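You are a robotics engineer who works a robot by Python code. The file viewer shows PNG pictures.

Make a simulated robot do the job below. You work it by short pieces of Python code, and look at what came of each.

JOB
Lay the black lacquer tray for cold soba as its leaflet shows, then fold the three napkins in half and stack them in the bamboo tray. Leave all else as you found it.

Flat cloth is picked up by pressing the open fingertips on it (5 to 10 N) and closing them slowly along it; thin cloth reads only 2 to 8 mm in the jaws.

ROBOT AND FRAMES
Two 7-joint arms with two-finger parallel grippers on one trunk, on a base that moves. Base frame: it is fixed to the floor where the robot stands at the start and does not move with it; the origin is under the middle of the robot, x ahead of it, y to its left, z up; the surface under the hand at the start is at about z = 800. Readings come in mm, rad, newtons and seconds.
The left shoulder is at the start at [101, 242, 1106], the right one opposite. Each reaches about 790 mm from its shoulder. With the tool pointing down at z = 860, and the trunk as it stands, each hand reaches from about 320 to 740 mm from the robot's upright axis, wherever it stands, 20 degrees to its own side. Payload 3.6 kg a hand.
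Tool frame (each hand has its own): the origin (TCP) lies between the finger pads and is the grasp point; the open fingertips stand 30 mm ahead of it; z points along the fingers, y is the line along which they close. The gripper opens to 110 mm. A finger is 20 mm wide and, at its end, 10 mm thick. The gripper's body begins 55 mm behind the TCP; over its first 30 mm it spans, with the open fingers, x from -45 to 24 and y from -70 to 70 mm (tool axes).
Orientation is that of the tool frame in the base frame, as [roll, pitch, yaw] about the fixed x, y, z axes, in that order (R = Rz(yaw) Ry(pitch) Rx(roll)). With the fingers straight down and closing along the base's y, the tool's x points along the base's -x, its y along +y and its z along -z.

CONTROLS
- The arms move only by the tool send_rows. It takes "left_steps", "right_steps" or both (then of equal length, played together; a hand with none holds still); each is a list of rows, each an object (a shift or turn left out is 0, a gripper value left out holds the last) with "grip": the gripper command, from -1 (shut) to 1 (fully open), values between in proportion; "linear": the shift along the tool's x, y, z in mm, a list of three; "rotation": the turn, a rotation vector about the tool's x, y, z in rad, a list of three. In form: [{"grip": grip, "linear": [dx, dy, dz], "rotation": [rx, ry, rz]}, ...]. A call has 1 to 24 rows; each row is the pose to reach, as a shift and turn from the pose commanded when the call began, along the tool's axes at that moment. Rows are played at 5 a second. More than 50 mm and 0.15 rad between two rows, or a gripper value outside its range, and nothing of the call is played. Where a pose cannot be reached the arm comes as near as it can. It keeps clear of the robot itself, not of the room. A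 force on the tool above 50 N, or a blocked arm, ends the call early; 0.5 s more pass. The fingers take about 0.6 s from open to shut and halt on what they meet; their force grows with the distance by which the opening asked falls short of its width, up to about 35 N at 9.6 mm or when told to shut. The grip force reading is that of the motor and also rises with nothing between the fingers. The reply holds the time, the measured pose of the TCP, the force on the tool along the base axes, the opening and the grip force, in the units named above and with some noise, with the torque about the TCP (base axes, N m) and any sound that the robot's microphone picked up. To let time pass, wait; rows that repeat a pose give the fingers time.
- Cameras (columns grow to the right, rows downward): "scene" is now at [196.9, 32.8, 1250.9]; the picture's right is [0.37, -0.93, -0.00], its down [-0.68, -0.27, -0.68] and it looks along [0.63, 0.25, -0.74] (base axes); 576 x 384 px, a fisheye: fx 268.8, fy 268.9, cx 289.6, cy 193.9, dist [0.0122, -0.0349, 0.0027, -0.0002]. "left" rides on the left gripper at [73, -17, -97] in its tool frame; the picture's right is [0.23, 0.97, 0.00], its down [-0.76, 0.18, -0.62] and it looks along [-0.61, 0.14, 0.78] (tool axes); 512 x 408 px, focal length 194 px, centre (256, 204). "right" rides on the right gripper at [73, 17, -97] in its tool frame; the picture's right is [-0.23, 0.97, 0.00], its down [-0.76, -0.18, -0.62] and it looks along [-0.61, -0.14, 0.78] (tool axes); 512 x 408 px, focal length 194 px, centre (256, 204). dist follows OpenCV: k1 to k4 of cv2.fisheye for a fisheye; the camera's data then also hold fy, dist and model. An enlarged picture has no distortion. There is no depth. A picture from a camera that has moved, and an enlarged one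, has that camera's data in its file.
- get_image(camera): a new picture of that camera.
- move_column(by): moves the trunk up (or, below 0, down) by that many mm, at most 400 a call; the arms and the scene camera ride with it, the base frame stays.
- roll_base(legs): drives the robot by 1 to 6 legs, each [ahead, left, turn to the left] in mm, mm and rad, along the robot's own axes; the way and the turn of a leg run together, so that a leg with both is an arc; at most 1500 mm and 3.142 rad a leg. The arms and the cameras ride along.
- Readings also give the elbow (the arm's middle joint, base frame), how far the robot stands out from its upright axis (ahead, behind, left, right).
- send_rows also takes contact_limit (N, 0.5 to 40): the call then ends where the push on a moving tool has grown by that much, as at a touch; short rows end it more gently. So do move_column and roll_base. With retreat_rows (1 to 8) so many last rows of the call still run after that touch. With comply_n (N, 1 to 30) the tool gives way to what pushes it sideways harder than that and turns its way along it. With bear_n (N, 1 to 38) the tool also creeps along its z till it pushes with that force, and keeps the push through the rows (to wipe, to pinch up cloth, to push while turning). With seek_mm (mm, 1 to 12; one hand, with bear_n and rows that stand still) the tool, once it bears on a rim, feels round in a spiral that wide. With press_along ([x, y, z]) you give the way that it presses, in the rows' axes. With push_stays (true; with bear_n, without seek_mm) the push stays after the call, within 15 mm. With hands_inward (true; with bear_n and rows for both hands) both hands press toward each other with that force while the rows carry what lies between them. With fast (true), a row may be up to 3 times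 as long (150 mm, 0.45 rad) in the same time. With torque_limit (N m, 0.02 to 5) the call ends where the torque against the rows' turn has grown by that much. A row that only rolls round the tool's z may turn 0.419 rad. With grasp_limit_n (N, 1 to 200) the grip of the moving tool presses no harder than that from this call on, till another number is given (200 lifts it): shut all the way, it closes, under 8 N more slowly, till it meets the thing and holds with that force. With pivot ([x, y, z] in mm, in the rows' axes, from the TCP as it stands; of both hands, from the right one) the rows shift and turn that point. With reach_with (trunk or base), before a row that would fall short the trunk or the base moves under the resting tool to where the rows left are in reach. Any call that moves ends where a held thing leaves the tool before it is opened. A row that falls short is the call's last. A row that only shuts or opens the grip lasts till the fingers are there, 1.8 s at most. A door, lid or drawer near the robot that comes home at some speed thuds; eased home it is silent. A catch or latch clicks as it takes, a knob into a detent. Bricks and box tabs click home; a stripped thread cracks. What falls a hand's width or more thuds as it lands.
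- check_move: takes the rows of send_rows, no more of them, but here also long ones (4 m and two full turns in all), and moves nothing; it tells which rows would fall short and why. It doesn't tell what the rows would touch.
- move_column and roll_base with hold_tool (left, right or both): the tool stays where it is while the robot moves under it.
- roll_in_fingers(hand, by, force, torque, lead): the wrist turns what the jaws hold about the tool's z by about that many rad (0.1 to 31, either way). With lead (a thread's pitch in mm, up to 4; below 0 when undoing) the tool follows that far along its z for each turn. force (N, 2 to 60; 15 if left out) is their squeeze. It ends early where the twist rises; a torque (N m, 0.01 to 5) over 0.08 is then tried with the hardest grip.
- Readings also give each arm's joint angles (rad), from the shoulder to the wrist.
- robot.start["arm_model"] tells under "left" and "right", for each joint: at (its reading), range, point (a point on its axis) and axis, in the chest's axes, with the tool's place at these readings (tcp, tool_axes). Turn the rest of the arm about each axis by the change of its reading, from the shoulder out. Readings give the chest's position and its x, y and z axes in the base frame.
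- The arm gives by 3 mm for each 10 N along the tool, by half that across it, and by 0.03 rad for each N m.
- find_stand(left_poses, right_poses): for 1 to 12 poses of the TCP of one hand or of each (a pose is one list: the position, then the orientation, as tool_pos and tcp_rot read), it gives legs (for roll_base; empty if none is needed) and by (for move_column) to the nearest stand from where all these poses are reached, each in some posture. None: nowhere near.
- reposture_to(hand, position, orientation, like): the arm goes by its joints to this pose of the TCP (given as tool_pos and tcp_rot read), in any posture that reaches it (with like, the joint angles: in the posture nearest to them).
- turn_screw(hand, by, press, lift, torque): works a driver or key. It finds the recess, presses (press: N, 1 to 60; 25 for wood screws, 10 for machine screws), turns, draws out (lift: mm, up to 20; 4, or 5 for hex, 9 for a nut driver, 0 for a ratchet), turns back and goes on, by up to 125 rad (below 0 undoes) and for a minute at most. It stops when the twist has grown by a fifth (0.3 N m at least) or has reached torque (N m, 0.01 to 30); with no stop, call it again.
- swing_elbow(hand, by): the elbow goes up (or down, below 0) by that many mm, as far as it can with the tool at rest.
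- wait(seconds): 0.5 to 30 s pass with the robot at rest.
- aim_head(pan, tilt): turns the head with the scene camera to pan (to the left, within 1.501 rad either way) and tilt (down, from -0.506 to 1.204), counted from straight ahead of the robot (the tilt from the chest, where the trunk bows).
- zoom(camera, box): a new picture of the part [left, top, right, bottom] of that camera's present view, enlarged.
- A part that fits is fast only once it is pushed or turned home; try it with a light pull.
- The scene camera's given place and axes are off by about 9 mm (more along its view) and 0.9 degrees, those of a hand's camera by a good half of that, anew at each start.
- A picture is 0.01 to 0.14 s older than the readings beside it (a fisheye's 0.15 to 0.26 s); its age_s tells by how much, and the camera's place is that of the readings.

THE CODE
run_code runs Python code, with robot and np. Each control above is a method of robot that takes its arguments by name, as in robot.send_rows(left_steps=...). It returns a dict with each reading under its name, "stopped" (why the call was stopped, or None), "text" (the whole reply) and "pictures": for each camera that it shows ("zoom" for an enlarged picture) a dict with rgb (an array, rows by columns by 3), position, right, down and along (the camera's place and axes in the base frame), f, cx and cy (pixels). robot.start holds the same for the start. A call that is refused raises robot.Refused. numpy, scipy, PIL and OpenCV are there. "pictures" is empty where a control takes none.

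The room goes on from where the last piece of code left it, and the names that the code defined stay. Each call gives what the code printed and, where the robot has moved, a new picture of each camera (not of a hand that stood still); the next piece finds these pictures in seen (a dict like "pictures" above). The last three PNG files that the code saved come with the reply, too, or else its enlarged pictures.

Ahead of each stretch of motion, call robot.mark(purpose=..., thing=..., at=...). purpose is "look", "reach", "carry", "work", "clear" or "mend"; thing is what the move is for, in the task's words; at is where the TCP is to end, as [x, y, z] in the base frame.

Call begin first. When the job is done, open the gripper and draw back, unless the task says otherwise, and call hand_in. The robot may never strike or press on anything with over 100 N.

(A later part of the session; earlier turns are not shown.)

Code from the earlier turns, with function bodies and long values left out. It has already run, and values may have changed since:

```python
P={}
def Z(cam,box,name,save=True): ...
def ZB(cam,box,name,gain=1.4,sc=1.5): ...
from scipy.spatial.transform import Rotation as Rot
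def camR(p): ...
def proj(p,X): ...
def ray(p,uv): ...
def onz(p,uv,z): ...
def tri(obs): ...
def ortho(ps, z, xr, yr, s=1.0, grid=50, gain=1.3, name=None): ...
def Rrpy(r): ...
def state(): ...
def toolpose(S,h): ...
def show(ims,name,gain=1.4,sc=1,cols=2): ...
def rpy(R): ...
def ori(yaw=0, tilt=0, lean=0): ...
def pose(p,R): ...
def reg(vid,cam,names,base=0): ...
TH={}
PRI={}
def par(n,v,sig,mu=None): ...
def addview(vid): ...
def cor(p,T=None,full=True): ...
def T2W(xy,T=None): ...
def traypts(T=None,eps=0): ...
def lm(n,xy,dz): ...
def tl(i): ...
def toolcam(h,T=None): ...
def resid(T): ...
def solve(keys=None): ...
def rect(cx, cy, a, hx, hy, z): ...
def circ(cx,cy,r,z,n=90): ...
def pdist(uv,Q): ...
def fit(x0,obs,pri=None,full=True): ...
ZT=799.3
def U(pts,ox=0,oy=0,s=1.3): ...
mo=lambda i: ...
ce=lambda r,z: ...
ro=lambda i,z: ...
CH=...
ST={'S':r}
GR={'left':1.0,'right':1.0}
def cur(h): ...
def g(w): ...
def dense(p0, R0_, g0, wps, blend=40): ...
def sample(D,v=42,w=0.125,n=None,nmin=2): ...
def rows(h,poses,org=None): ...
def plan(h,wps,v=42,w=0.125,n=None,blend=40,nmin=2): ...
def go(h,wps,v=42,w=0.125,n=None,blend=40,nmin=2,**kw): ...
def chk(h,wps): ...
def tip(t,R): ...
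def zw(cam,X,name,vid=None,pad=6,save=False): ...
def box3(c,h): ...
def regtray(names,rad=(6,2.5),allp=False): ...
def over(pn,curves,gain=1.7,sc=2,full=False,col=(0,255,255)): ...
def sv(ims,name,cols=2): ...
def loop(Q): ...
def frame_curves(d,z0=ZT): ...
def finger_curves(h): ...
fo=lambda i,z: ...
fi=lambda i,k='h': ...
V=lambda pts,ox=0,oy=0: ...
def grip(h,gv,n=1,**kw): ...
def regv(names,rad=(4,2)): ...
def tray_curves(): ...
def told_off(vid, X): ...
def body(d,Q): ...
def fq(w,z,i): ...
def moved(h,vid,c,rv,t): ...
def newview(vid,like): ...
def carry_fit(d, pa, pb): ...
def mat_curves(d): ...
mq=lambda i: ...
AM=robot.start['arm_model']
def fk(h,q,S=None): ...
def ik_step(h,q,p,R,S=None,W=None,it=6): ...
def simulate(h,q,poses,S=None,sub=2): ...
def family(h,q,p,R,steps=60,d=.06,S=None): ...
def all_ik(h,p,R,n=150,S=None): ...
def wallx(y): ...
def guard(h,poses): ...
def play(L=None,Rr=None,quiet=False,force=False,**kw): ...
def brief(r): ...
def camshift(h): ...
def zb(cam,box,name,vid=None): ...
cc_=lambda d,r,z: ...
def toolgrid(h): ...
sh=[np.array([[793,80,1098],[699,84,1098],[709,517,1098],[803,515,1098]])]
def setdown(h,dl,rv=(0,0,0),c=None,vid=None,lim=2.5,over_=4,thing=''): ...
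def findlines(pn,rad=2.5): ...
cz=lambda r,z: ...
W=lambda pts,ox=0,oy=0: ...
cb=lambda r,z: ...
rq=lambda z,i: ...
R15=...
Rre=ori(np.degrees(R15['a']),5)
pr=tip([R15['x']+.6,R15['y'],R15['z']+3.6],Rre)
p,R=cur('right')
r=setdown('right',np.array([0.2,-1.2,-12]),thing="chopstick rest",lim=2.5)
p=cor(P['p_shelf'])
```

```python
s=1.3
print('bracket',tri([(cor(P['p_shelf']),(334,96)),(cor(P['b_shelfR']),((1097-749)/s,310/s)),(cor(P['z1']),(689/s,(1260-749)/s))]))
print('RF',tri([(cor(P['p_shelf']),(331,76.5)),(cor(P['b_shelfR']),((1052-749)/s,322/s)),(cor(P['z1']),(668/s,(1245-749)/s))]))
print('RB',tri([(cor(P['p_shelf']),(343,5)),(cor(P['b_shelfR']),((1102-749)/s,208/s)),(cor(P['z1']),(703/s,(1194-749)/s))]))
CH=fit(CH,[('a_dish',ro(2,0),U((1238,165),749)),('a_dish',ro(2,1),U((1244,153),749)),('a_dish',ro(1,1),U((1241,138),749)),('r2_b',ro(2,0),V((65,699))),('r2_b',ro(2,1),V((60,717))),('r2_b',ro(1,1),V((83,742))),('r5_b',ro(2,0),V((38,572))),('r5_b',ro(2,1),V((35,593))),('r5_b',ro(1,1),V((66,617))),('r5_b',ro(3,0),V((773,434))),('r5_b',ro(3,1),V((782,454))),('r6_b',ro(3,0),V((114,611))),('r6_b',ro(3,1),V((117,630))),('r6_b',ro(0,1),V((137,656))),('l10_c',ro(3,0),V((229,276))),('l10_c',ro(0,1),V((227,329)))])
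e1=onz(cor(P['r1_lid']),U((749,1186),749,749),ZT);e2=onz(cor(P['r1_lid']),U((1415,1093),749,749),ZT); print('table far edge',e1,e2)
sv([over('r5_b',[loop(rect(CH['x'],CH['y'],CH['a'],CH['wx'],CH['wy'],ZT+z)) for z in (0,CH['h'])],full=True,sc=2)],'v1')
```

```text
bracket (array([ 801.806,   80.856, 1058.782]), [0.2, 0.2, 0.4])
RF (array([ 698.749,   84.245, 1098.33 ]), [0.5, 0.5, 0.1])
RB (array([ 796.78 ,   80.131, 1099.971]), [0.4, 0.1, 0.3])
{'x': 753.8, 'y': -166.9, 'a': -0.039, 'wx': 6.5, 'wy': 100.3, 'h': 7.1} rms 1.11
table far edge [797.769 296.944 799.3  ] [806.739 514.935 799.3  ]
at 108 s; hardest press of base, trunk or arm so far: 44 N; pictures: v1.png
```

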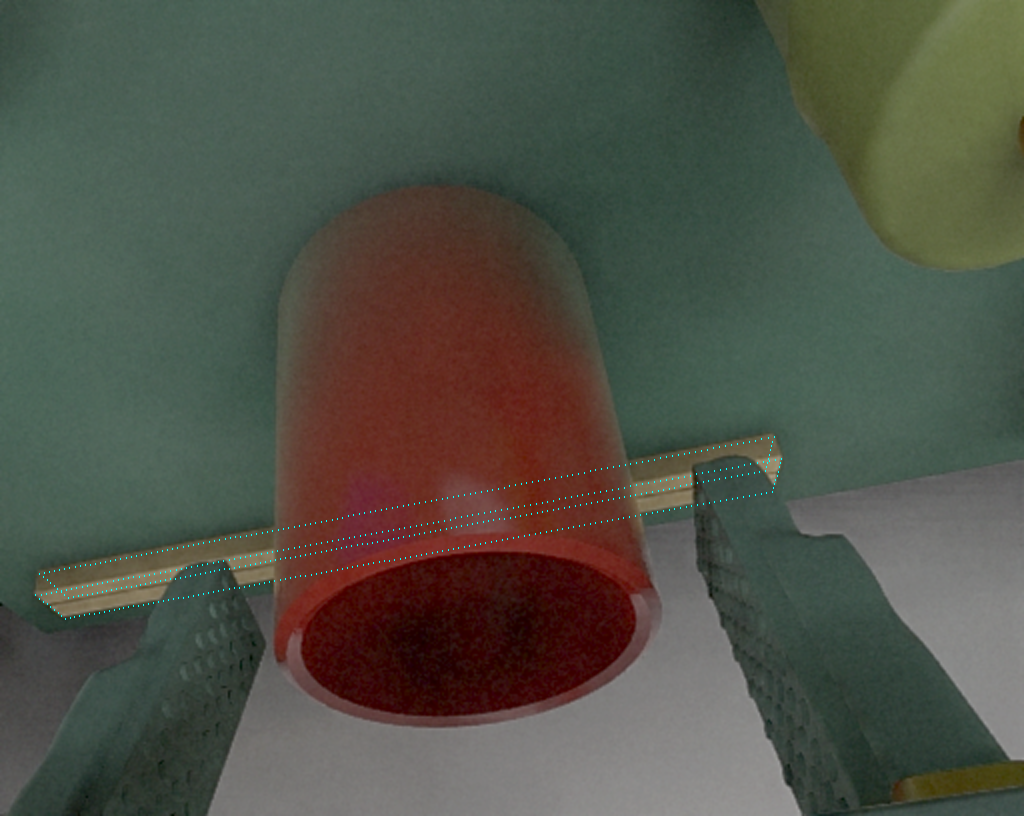

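```python
def wallx(y): return 797+(y-80)*0.041
print('second leaflet',[onz(cor(P['b_scene']),(547,95),1400)],ray(cor(P['start_scene']),(527,75)))
d=ray(cor(P['start_scene']),(527,75)); o=cor(P['start_scene'])['position']; print(o+d*(1098-o[2])/d[2])
Rc=ori(90+np.degrees(CH['a']),0); pch=tip(np.array([716,-165.4,799.3+1.2])-[2.8,1.3,2.0],Rc)
chk('right',[([560,150,930],ori(20,3)),(pch+[-6,0,30],Rc),(pch,Rc)])
p,R=cur('right')
robot.mark(purpose="clear",thing="chopstick rest",at=(p+[0,0,60]).round().tolist())
r=play(Rr=[(p+[0,0,-.6],R,-1),(p+[0,0,-.6],R,g(105)),(p+[0,0,-.6],R,g(108))],quiet=True)
robot.mark(purpose="reach",thing="chopsticks",at=pch.round().tolist())
p,R=cur('right')
r=go('right',[(p+[-5,0,60],R,g(108)),([548,130,940],ori(15,3),g(104)),([640,-150,935],ori(75,0),g(97)),(pch+[-5,0,32],Rc,g(97))],v=42,blend=32)
zb('right',[190,20,512,276],'r18_ch','R18'); newview('R18','R7')
cvs=[loop(rect(CH['x'],CH['y'],CH['a'],CH['wx'],CH['wy'],ZT+z)) for z in (0,CH['h'])]
sv([over('r18_ch',cvs,full=True)],'v1')
```

```text
second leaflet [array([ 507.096, -157.769, 1400.   ])] [ 0.871 -0.471 -0.142]
[1156.606 -496.881 1098.   ]
every row is in reach
  guard right: elbow z 1077 ik err 0.0 joint margin 0.21 wrist-shelf 173 body-wall 205
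  guard right: elbow z 1033 ik err 0.0 joint margin 0.22 wrist-shelf 134 body-wall 9
t 113.5 stopped: None
  left [470.1 470.2 970.1] z [ 0.091 -0.002 -0.996] y [ 0.004  1.    -0.002] F [0.1, 0.1, -0.3] T [-0.01, 0.01, -0.01] w 60.1 gf 0.2 elbow [ 221.  639. 1117.]
  right [ 705.6 -168.   860.6] z [ 0.002 -0.    -1.   ] y [-0.999  0.045 -0.002] F [0.2, 0.0, 0.2] T [-0.01, 0.03, 0.01] w 96.3 gf 0.0 elbow [ 438. -279. 1037.]
at 113 s; hardest press of base, trunk or arm so far: 44 N; pictures: scene, right, v1.png
```

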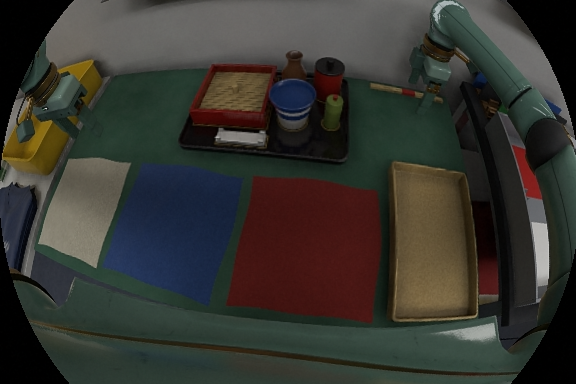

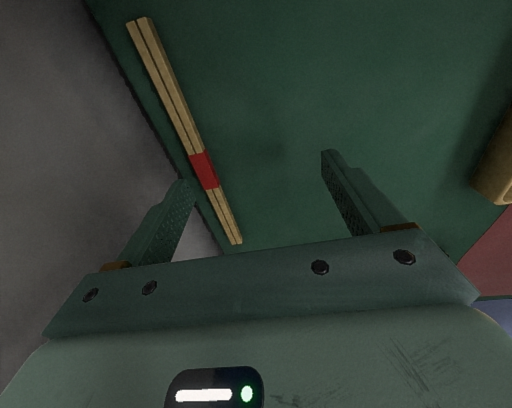

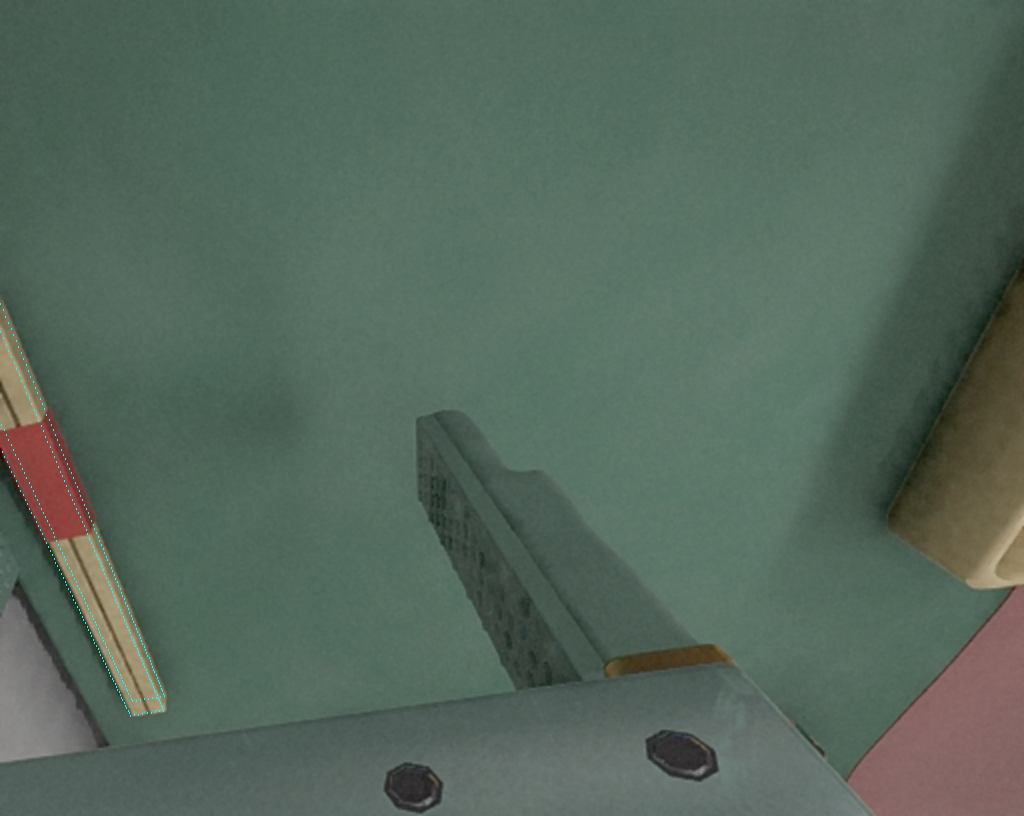

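```python
zb('right',[20,0,350,263],'r18_c2','R18')
sv([over('r18_c2',cvs,full=True)],'v1')
zw('scene',box3([720,-167,860],[60,70,60]),'q_ch','M'); sv([over('q_ch',cvs+toolgrid('right')[:2],full=True,sc=1.6)],'v2')
```

```text
at 113 s; hardest press of base, trunk or arm so far: 44 N; pictures: v1.png, v2.png
```

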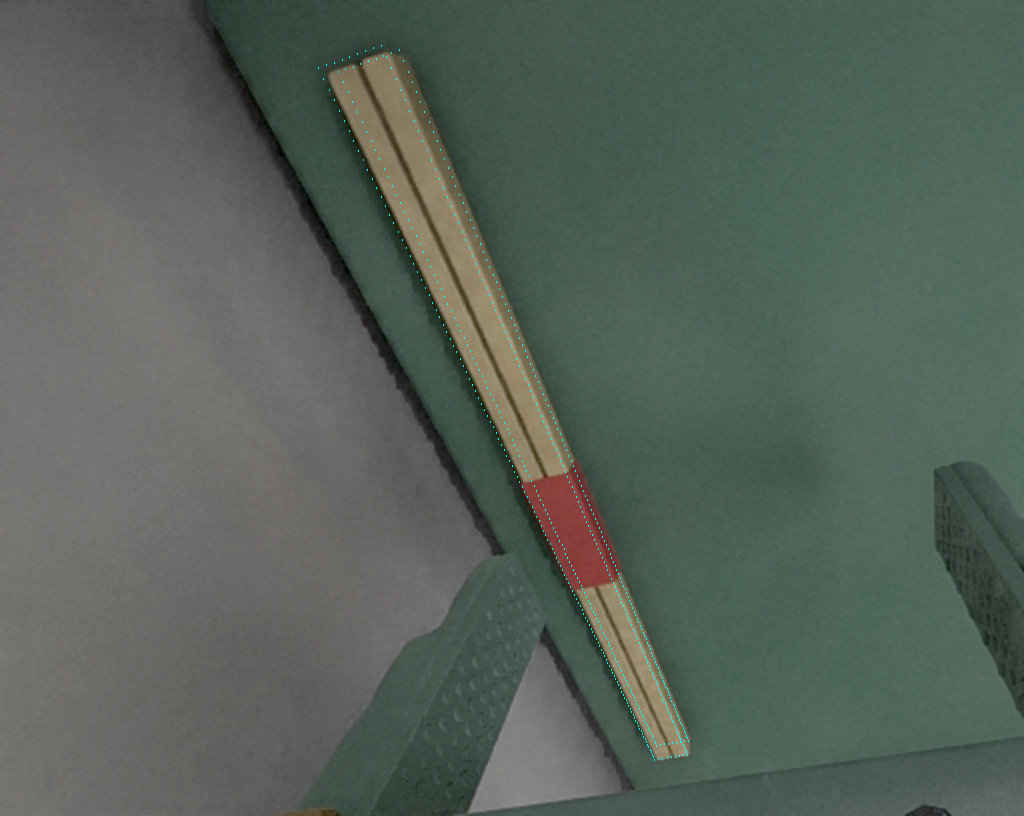

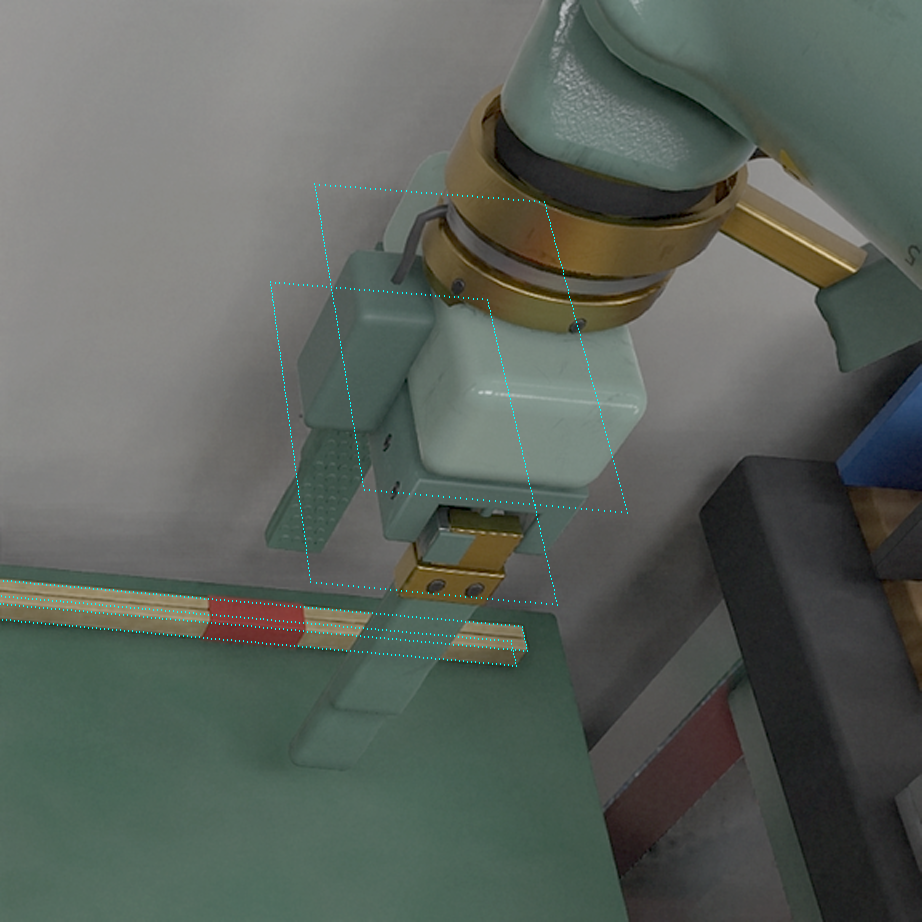

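```python
C18=fit(dict(x=750,y=-168,a=-.04,z=797,wx=6.4,wy=100,h=7),[('r18_c2',rq('h',1),V((327,75))),('r18_c2',rq('h',2),V((394,50))),('r18_c2',rq(0,2),V((409,58))),('r18_c2',rq('h',0),V((655,760))),('r18_c2',rq('h',3),V((688,757)))],pri=dict(wy=(100,.3),h=(7,.3),z=(797.3,1.5),wx=(6.4,.3)),full=False)
Rc=ori(90+np.degrees(C18['a']),0); n_=np.array([np.cos(C18['a']),np.sin(C18['a']),0])
pch=tip(np.array([C18['x'],C18['y'],C18['z']+1.2])-n_*(48.1-6.5-3.2),Rc); print(pch)
robot.mark(purpose="reach",thing="chopsticks",at=pch.round().tolist())
r=play(Rr=[(pch+[dx,0,z],Rc,GR['right']) for dx,z in ((-3,27),(-1,22),(0,17),(0,12),(0,7),(0,3),(0,1),(0,0))],contact_limit=3)
zb('right',[20,0,350,263],'r19_ch','R19')
sv([over('r19_ch',[loop(rq(z,slice(0,4))(C18)) for z in (0,'h')]+finger_curves('right'))],'v1')
```

```text
{'x': 750.0, 'y': -167.2, 'a': -0.044, 'z': 797.5, 'wx': 6.6, 'wy': 100.0, 'h': 7.0} rms 0.49
[ 711.635 -165.536  828.681]
  guard right: elbow z 1023 ik err 0.0 joint margin 0.85 wrist-shelf 249 body-wall 5
t 115.3 stopped: None
  left [470.1 470.3 970. ] z [ 0.089 -0.002 -0.996] y [ 0.004  1.    -0.002] F [0.2, 0.0, -0.2] T [0.0, 0.03, -0.01] w 60.1 gf 0.1 elbow [ 221.  639. 1117.]
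  right [ 712.5 -165.4  829.2] z [ 0.002 -0.    -1.   ] y [-0.999  0.045 -0.002] F [0.5, -0.1, 0.2] T [0.01, 0.06, 0.01] w 96.3 gf 0.0 elbow [ 440. -265. 1023.]
at 115 s; hardest press of base, trunk or arm so far: 44 N; pictures: scene, right, v1.png
```

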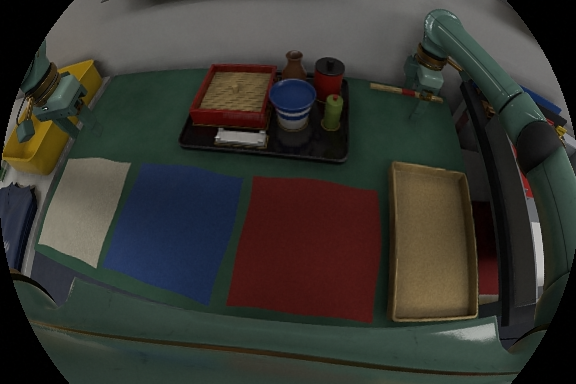

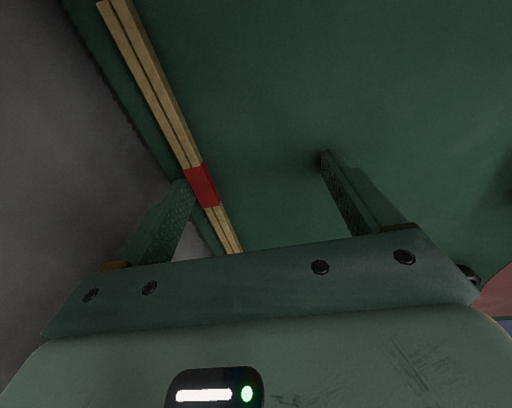

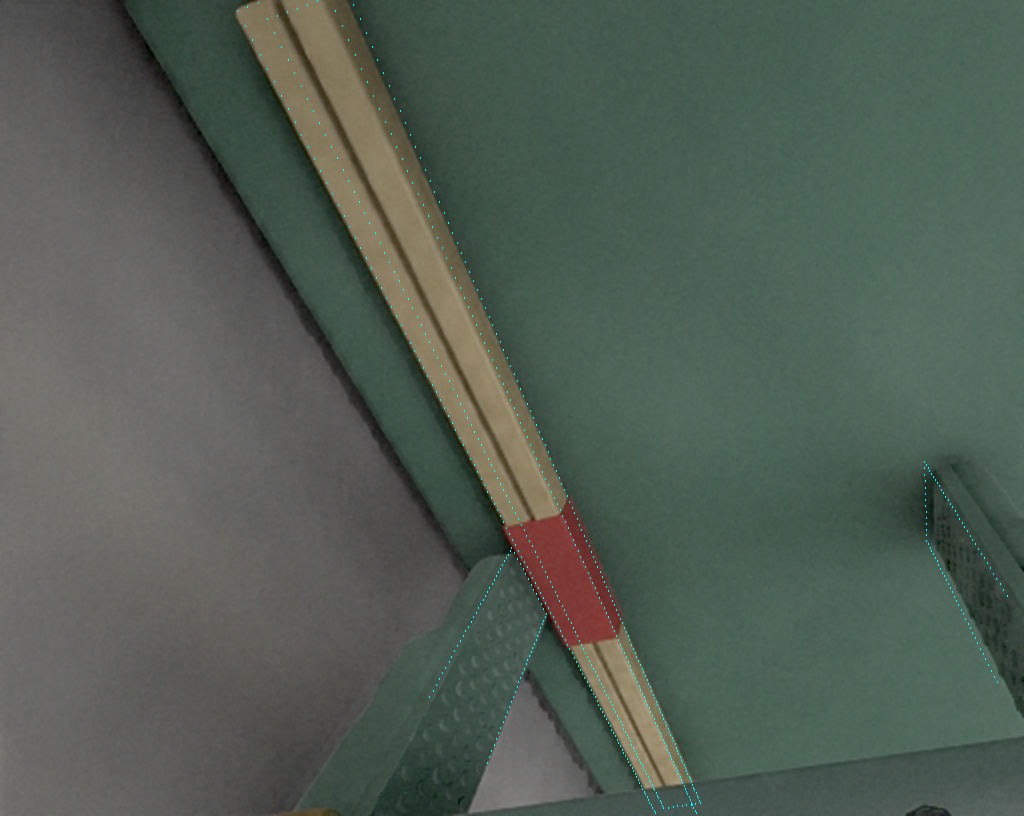

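```python
p,R=cur('right')
robot.mark(purpose="reach",thing="chopsticks",at=(p+[0,0,-.7]).round().tolist())
r=play(Rr=[(p+[0,0,-.7],R,g(w)) for w in (86,72,58,44,30,18,8,0,0)],grasp_limit_n=20)
zb('right',[100,0,430,263],'r20_ch','R20'); sv([over('r20_ch',finger_curves('right'))],'v1')
```

```text
guard right: elbow z 1023 ik err 0.0 joint margin 0.86 wrist-shelf 254 body-wall 4
t 119.5 stopped: None
  left [470.1 470.3 970. ] z [ 0.089 -0.002 -0.996] y [ 0.004  1.    -0.002] F [0.1, 0.1, -0.3] T [-0.02, 0.02, 0.0] w 60.1 gf 0.1 elbow [ 221.  639. 1117.]
  right [ 711.6 -165.7  828.5] z [ 0.004 -0.    -1.   ] y [-0.999  0.045 -0.004] F [0.1, 0.1, 0.3] T [-0.01, 0.02, 0.01] w 12.9 gf 20.7 elbow [ 439. -267. 1022.]
at 120 s; hardest press of base, trunk or arm so far: 44 N; pictures: scene, right, v1.png
```

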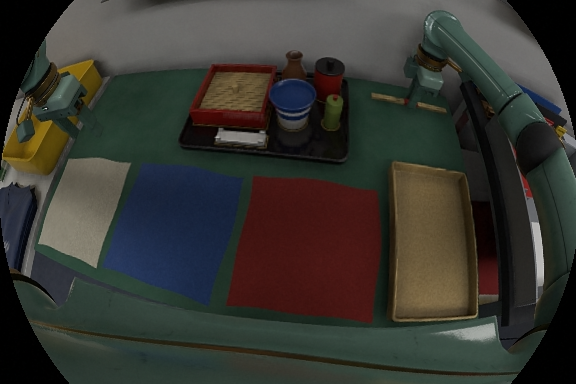

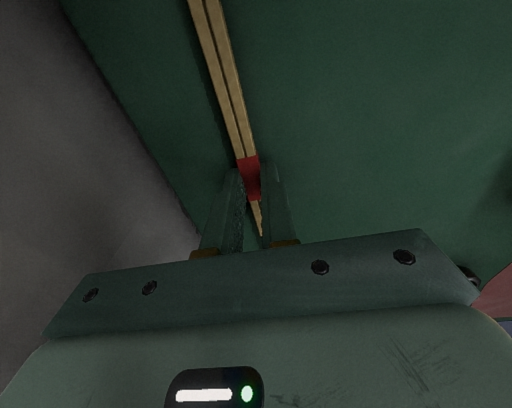

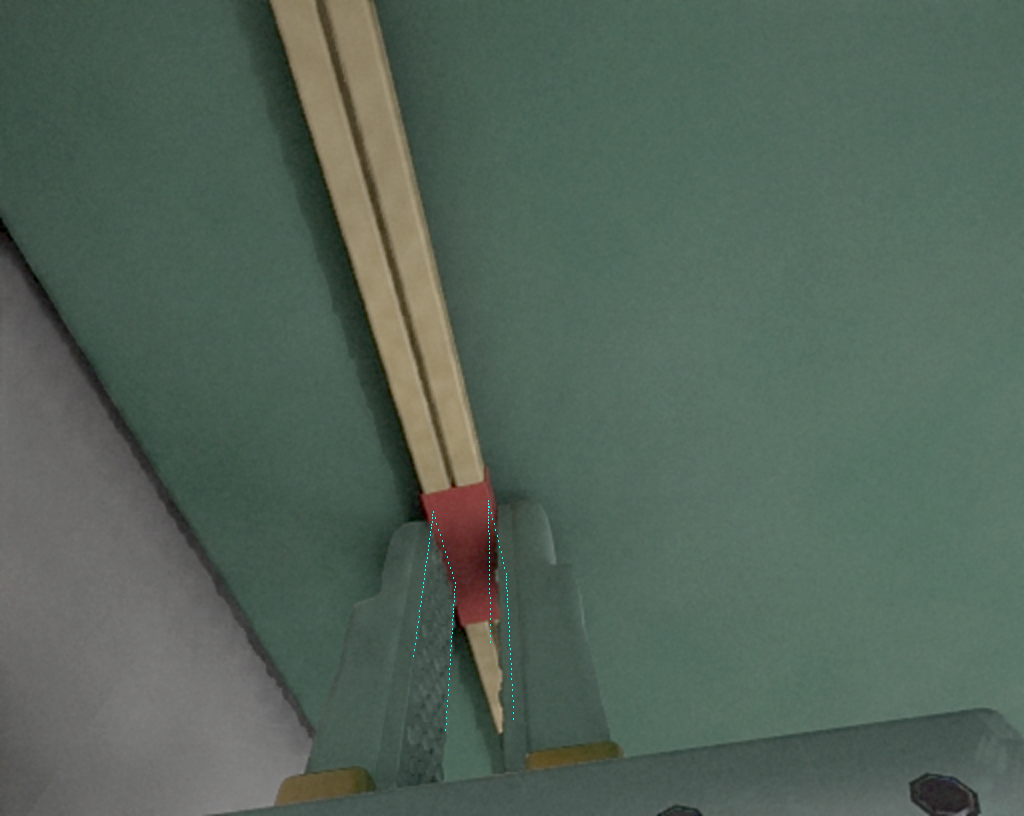

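```python
p,R=cur('right'); Rp=ori(90+np.degrees(-0.038),0)
robot.mark(purpose="carry",thing="chopsticks",at=[558,208,842])
r=go('right',[(p+[-25,0,48],R),([548,-110,882],Rp),([547,200,880],Rp),([558.2,207.6,860],Rp)],v=36,blend=45)
zb('right',[100,0,430,263],'r21_ch','R21'); zb('right',[0,0,300,239],'r21_c','R21'); zb('right',[212,0,512,239],'r21_e','R21'); newview('R21','R17'); PRI['v_R21']=(TH['v_R17'].copy(),np.array([2,2,2,.006,.006,.006])); regv(['r21_c','r21_e','r21_ch'],rad=(4,3,2)); print(told_off('R21',cur('right')[0]))
RT=dict(x=559,y=210,a=-.04,z=803.64,wx=12.9,wy=49.5,h=9,hp=16.6)
zw('scene',box3([559,210,820],[25,110,20]),'s_ch','M')
cvs=[loop(rq(z,slice(0,4))(RT)) for z in ('h','hp')]
sv([over('r21_ch',cvs+tray_curves(),full=True)],'v1'); sv([over('s_ch',cvs,full=True)],'v2')
```

```text
guard right: elbow z 1026 ik err 0.0 joint margin 0.20 wrist-shelf 149 body-wall 12
t 123.2 stopped: None
  left [470.1 470.2 970.1] z [ 0.091 -0.002 -0.996] y [ 0.004  1.    -0.002] F [0.1, -0.1, -0.4] T [0.02, 0.01, 0.0] w 60.1 gf 0.2 elbow [ 221.  639. 1117.]
  right [557.6 207.1 860.6] z [-0.006  0.002 -1.   ] y [-0.999  0.038  0.006] F [0.6, 0.1, 0.5] T [-0.01, 0.07, 0.01] w 12.9 gf 19.9 elbow [ 454.  -63. 1042.]
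lines [13, 5, 14] rms 0.31 {'R21': array([-0.475, -0.561,  1.208,  0.002,  0.001, -0.003])}
[1.448 1.05  1.359]
at 123 s; hardest press of base, trunk or arm so far: 44 N; pictures: scene, right, v1.png, v2.png
```

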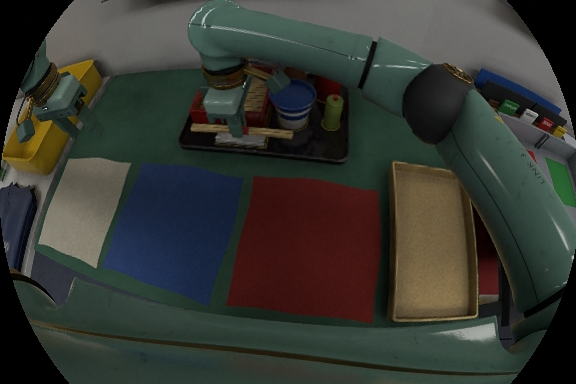

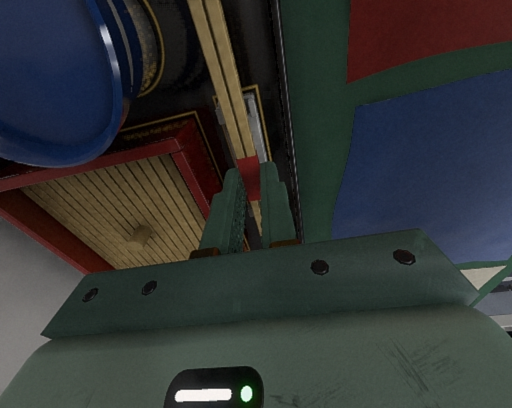

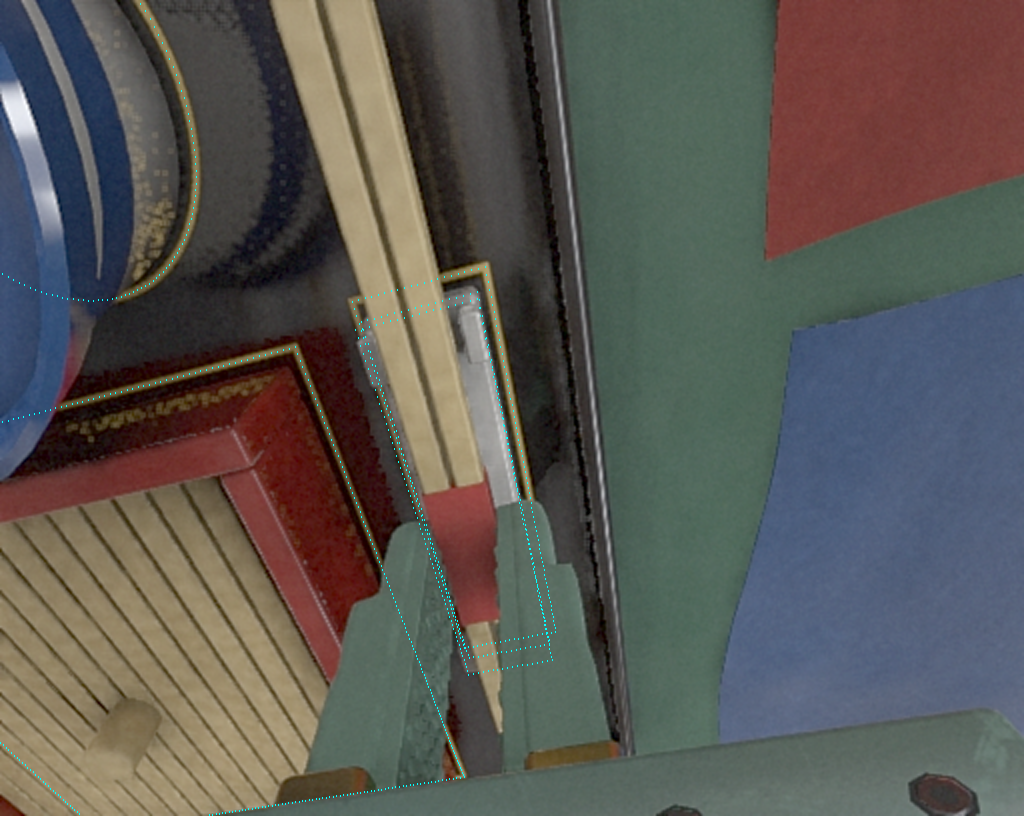

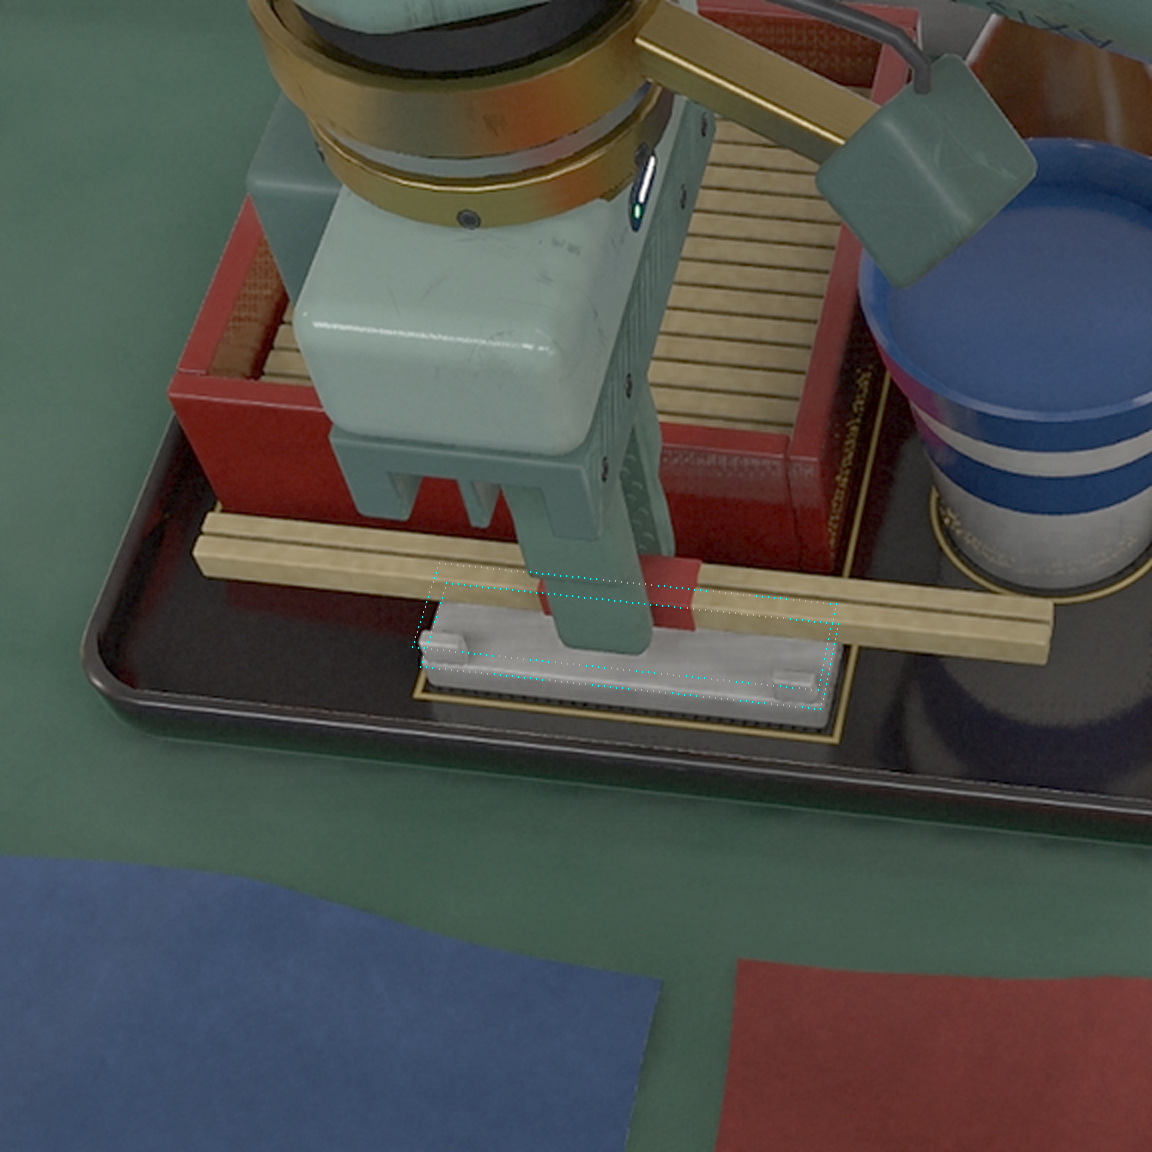

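```python
zw('scene',box3([600,200,804],[70,130,0]),'s_tray','S'); P['s_ch']['vid']='S'; newview('S','M'); regv(['s_tray'],rad=(2,2))
bq=lambda z,i:(lambda d:body(dict(d,ry=0),rect(0,0,0,d['wx'],d['wy'],d.get(z,z))[i]))
D=fit(dict(x=559,y=208,z=831,a=-.04,rx=0,wx=6.5,wy=100,h=7),[('s_ch',bq('h',0),V((207,511))),('s_ch',bq('h',3),V((192,546))),('s_ch',bq(0,3),V((202,575))),('s_ch',bq('h',1),V((1055,603))),('s_ch',bq('h',2),V((1052,638))),('s_ch',bq(0,2),V((1047,665))),('r21_ch',bq('h',[0,1]),V([(272,2),(420,485),(467,628)])),('r21_ch',bq('h',[2,3]),V([(368,2),(483,480)]))],pri=dict(wx=(6.5,.2),wy=(100,.3),h=(7,.3)))
R2=fit(dict(RT),[('s_ch',rq(0,3),V((427,688))),('s_ch',rq(0,2),V((826,728))),('s_ch',rq('hp',3),V((418,643))),('s_ch',rq('h',[2,3]),V([(600,683)])),('r21_ch',rq(0,2),V((480,284))),('r21_ch',rq('hp',1),V((357,340)))],pri=dict(z=(803.64,.05),wx=(12.9,.2),wy=(49.5,.3),h=(9,.3),hp=(16.6,.3)))
dl=np.array([R2['x']-D['x'],R2['y']-D['y'],803.64+9-D['z']]); print(dl,R2['a']-D['a'])
if np.abs(dl[:2]).max()<4: r=setdown('right',dl,rv=[-D['rx']/1000,0,float(np.clip(R2['a']-D['a'],-.01,.01))],c=np.array([D['x'],D['y'],D['z']]),vid='R21',thing="chopsticks",lim=2)
zw('scene',box3([559,210,820],[25,110,20]),'t_ch','S'); sv([over('t_ch',[],full=True)],'v2')
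```

```text
lines [19] rms 0.31 {'S': array([-0.624, -0.296,  0.131, -0.002,  0.001, -0.   ])}
{'x': 557.4, 'y': 207.2, 'z': 833.2, 'a': -0.033, 'rx': 15.2, 'wx': 6.3, 'wy': 100.7, 'h': 7.2} rms 1.35
{'x': 559.1, 'y': 210.3, 'a': -0.04, 'z': 803.6, 'wx': 12.9, 'wy': 49.3, 'h': 9.0, 'hp': 16.7} rms 1.43
[  1.702   3.12  -20.604] -0.007078095721495932
aim [559.31  210.644 839.978]
  guard right: elbow z 1029 ik err 0.0 joint margin 0.18 wrist-shelf 148 body-wall 172
t 124.9 stopped: stopped in row 5 (right hand): the force on the tool changed by as much as was asked; the commanded pose now lies on the row's line, as far along as the tool got
  left [469.8 470.4 970.1] z [ 0.091 -0.002 -0.996] y [ 0.004  1.    -0.002] F [0.0, 0.1, -0.3] T [0.0, 0.0, 0.0] w 60.1 gf 0.0 elbow [ 221.  639. 1117.]
  right [559.4 211.  844. ] z [-0.002 -0.014 -1.   ] y [-0.999  0.045  0.002] F [0.5, 0.3, 0.2] T [0.03, 0.1, 0.02] w 12.9 gf 20.0 elbow [ 449.  -54. 1035.]
at 125 s; hardest press of base, trunk or arm so far: 44 N; pictures: scene, right, v2.png
```

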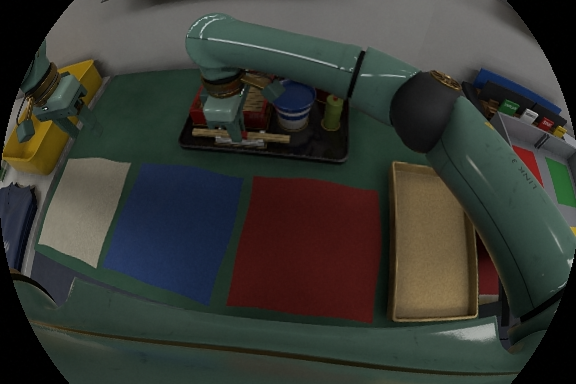

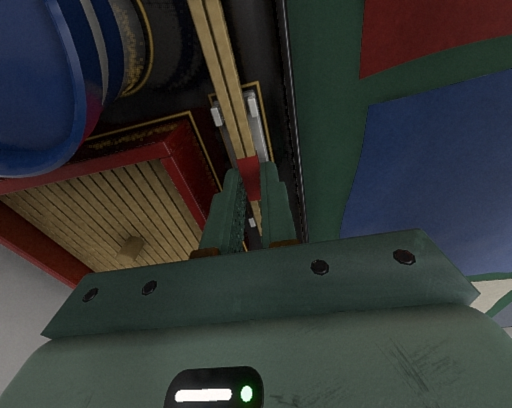

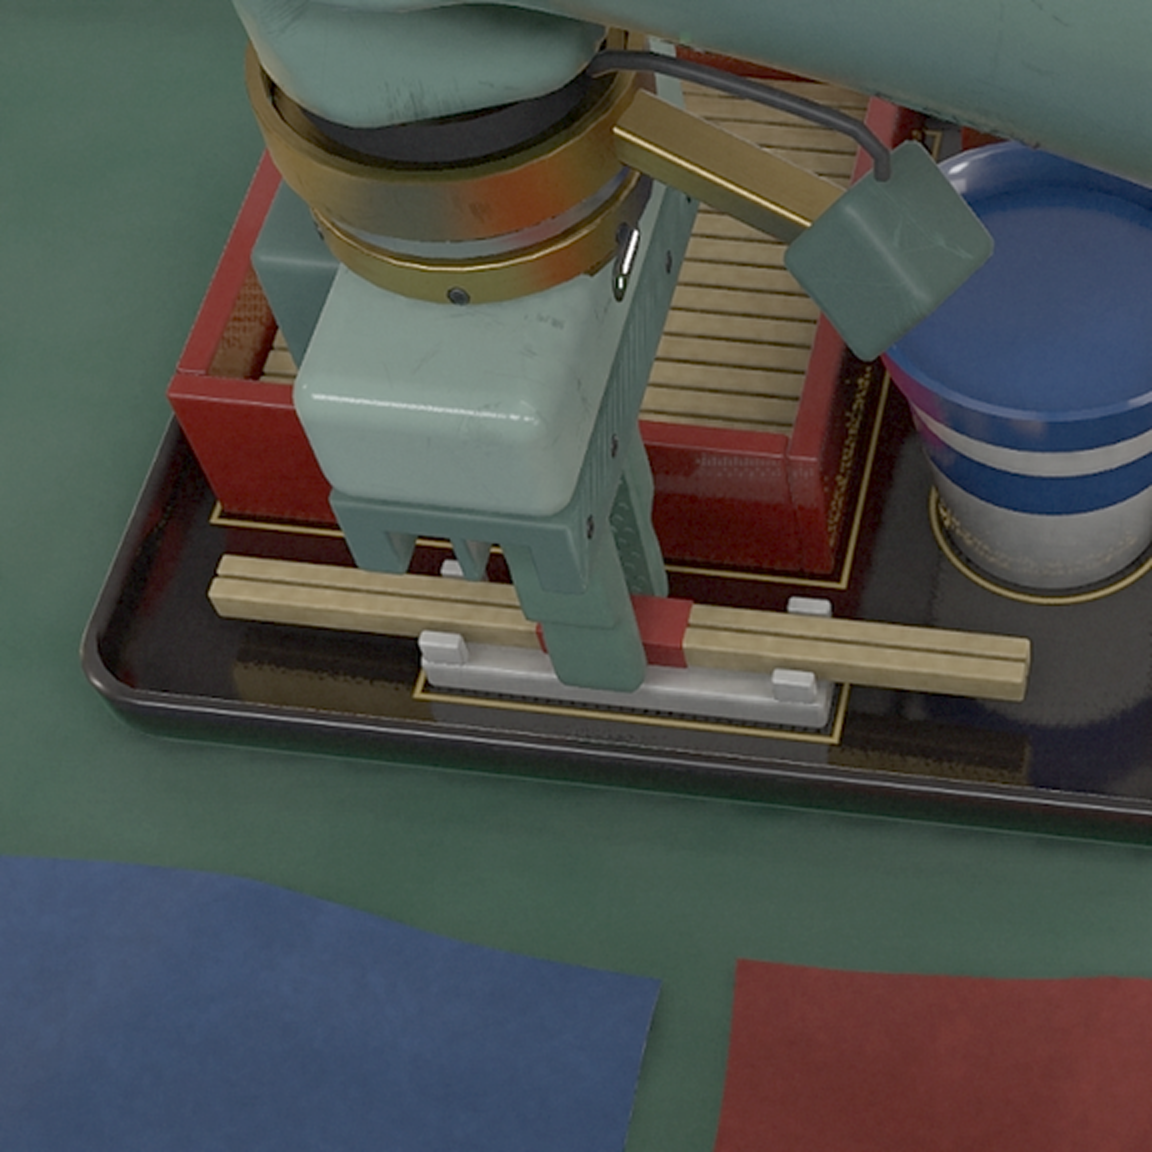

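```python
pics=[cor(P[k]) for k in ['start_scene','a_napW','a_napB','a_napR','a_bam','c_napW','c_napB','c_napR','c_bam']]
_=ortho(pics,ZT+1,(200,560),(-330,720),s=1.4,name='v1')
for k in ['c_bam','a_dish']: print(k,P[k]['position'])
sv([over('c_bam',[],full=True,sc=1.6),over('r_bam',[],full=True,sc=1.6)],'v2')
```

```text
c_bam [ 182.1    6.7 1228.1]
a_dish [ 196.9   32.8 1250.9]
at 125 s; hardest press of base, trunk or arm so far: 44 N; pictures: v1.png, v2.png
```

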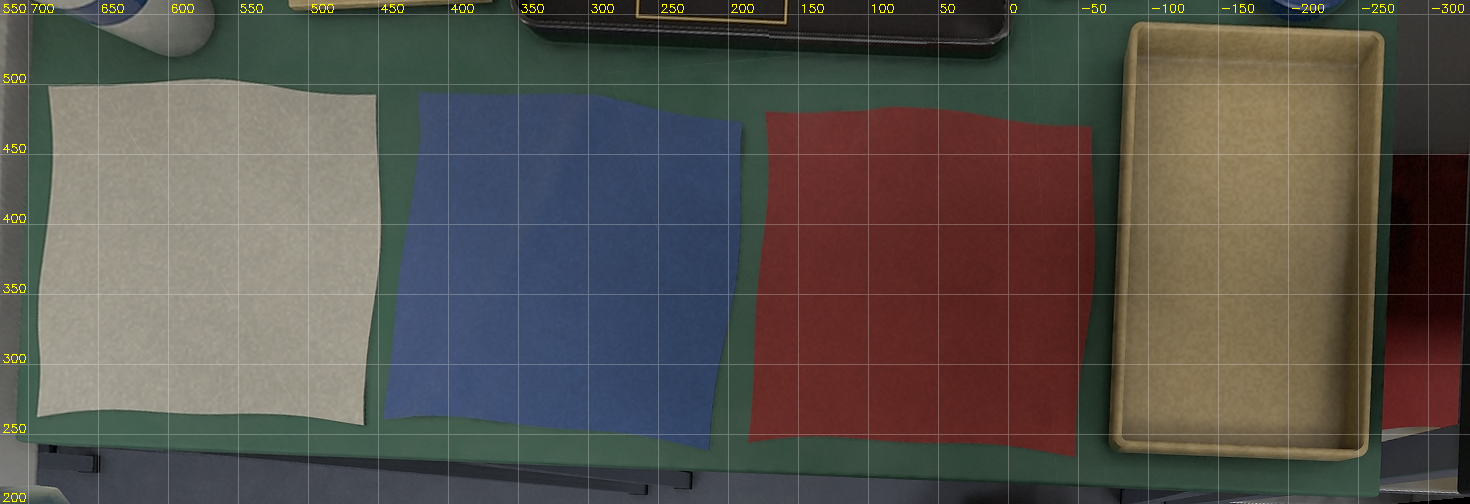

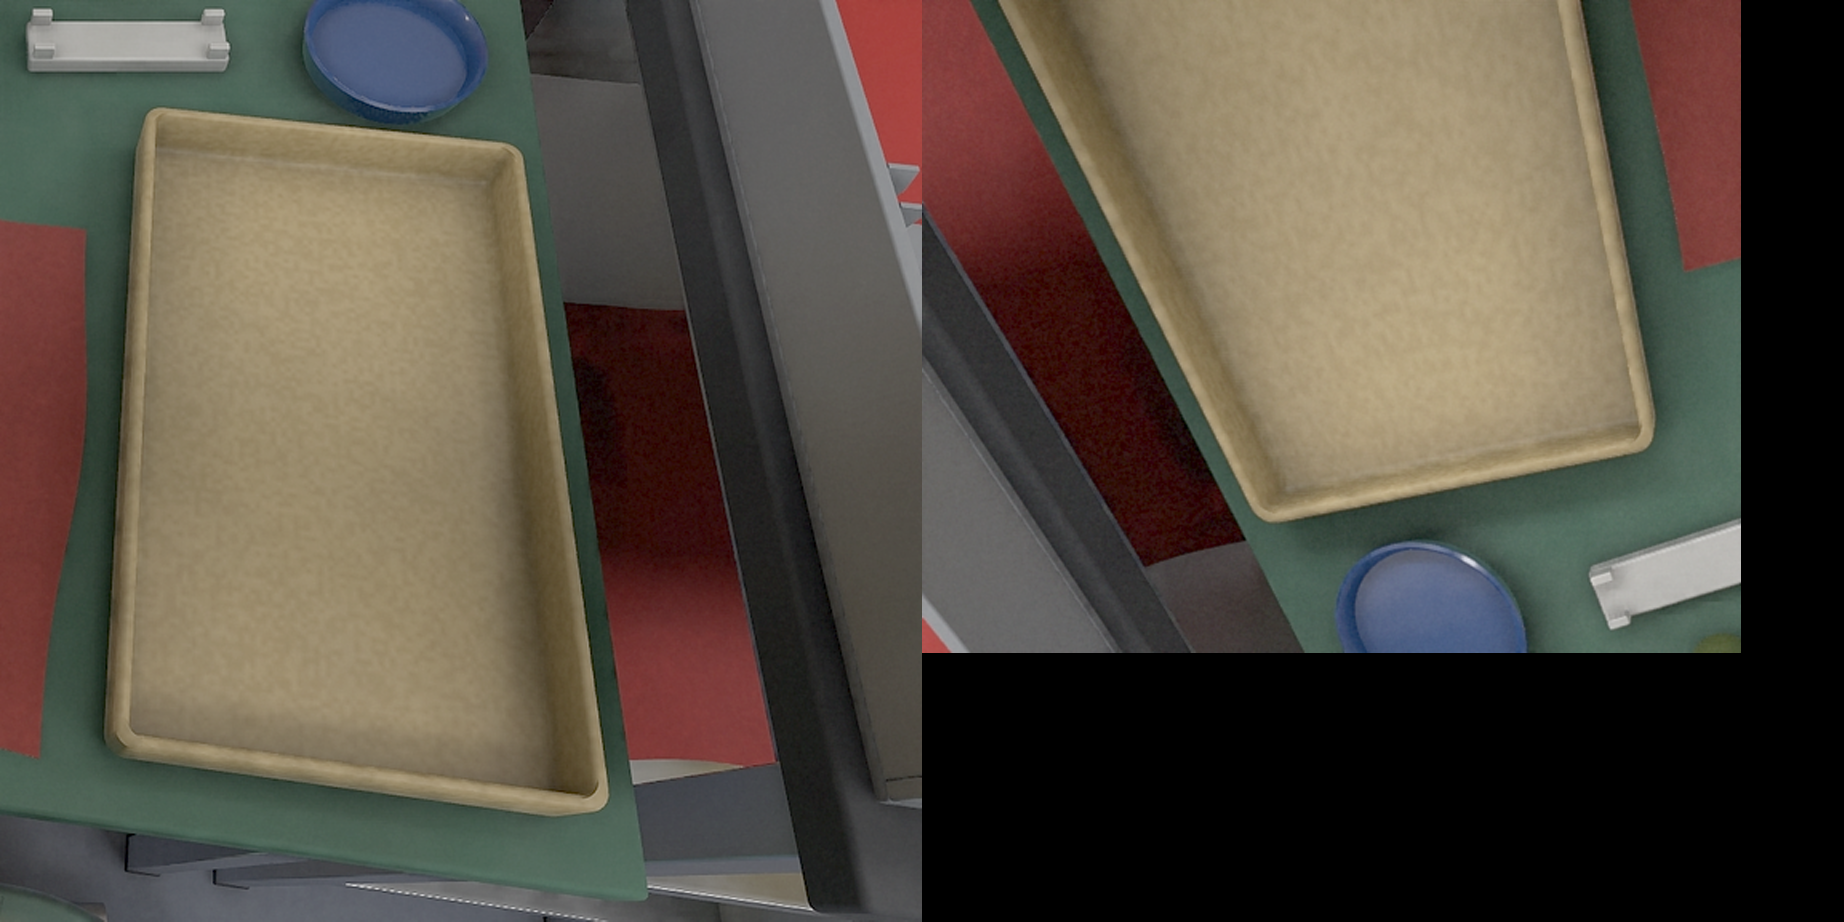

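```python
Y=lambda pts,ox=0:U(pts,ox,0,1.6)
bt=lambda dz,dw,i:(lambda d:rect(d['x'],d['y'],d['a'],d['wx']+dw,d['wy']+dw,ZT+d.get(dz,dz))[i])
BT=fit(dict(x=375,y=-170,a=-.04,wx=140,wy=85,h=30,f=4),[('c_bam',bt('h',0,[0,1]),Y([(300,128),(480,146)])),('c_bam',bt('h',0,[1,2]),Y([(522,200),(598,760)])),('c_bam',bt('h',0,[2,3]),Y([(300,767),(540,796)])),('c_bam',bt('h',0,[3,0]),Y([(149,150),(123,700)])),('r_bam',bt('h',0,[0,1]),Y([(1400,487),(1580,453)],922)),('r_bam',bt('h',0,[1,2]),Y([(1060,90),(1240,455)],922)),('r_bam',bt('h',0,[3,0]),Y([(1585,60),(1640,390)],922)),('c_bam',bt('f',-3,[0,1]),Y([(300,165),(450,180)])),('r_bam',bt('f',-3,[0,1]),Y([(1450,457)],922))],pri=dict(f=(4,2)))
print(rect(BT['x'],BT['y'],BT['a'],BT['wx']-3,BT['wy']-3,ZT+BT['f']))
# neighbour table corner and bin
print('black table far corner',tri([(cor(P['a_dish']),U((1425,45),749)),(cor(P['q_ch']),np.array((742,457))/1.6)]))
def fakeS(bx,by,hd):
    S=dict(ST['S']); Rz=Rot.from_euler('z',hd).as_matrix(); S['chest position']=np.array([bx,by,0])+Rz@[81.7,0,1109.6]; S['chest axes']=(Rz@np.array(robot.start['chest axes']).T).T; return S
QL0=np.array(ST['S']['left_joint angles']); QR0=np.array([1.9,0.9,-1.7,1.9,1.8,-1.6,1.3])
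def test(bx,by,hd,y,far='left',yawn=0,yawf=0,z=830):
    S=fakeS(bx,by,hd); out=[]
    for h,q in (('left',QL0),('right',QR0)):
        pp=np.array([465 if h==far else 268,y,z]); Rq=ori(yawf if h==far else yawn,0); t,R,_,_=fk(h,q,S)
        o=simulate(h,q,sample(dense(t,R,0,[(pp,Rq)])),S,sub=1)[-1]; rg=np.array(AM[h]['range']); m=np.minimum(o[0]-rg[:,0],rg[:,1]-o[0])
        out.append(f"{h} err {o[3]:.0f} m {m.min():.2f}(J{m.argmin()+1}) el {o[1].round()}")
    return ' | '.join(out)
for hd in (0,-.3):
  for bx,by in ((-60,-90+hd*-350),):
    for y in (62,-110,-225): print(hd,bx,by,y,test(bx,by,hd,y))
```

```text
{'x': 375.8, 'y': -160.5, 'a': -0.035, 'wx': 139.8, 'wy': 82.2, 'h': 28.2, 'f': 4.9} rms 1.51
[[ 515.321  -86.226  804.221]
 [ 509.779 -244.43   804.221]
 [ 236.261 -234.849  804.221]
 [ 241.803  -76.645  804.221]]
black table far corner (array([ 775.092, -311.113,  865.702]), [0.6, 0.6])
0 -60 -90 62 left err 0 m 0.82(J4) el [ 312.  303. 1068.] | right err 0 m 0.10(J2) el [ 330. -212. 1090.]
0 -60 -90 -110 left err 0 m 0.50(J2) el [ 351.  153. 1061.] | right err 0 m 0.33(J4) el [ 350. -377. 1096.]
0 -60 -90 -225 left err 0 m 0.08(J2) el [ 323.   24. 1056.] | right err 0 m 0.09(J4) el [ 302. -503. 1092.]
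-0.3 -60 15.0 62 left err 0 m 0.62(J4) el [ 395.  337. 1075.] | right err 0 m 0.11(J2) el [ 276. -220. 1086.]
-0.3 -60 15.0 -110 left err 0 m 0.65(J2) el [ 415.  171. 1068.] | right err 0 m 0.39(J4) el [ 243. -389. 1091.]
-0.3 -60 15.0 -225 left err 0 m 0.21(J2) el [ 365.   44. 1060.] | right err 0 m 0.28(J4) el [ 165. -486. 1090.]
at 125 s; hardest press of base, trunk or arm so far: 44 N; pictures: none, as the robot has not moved
```

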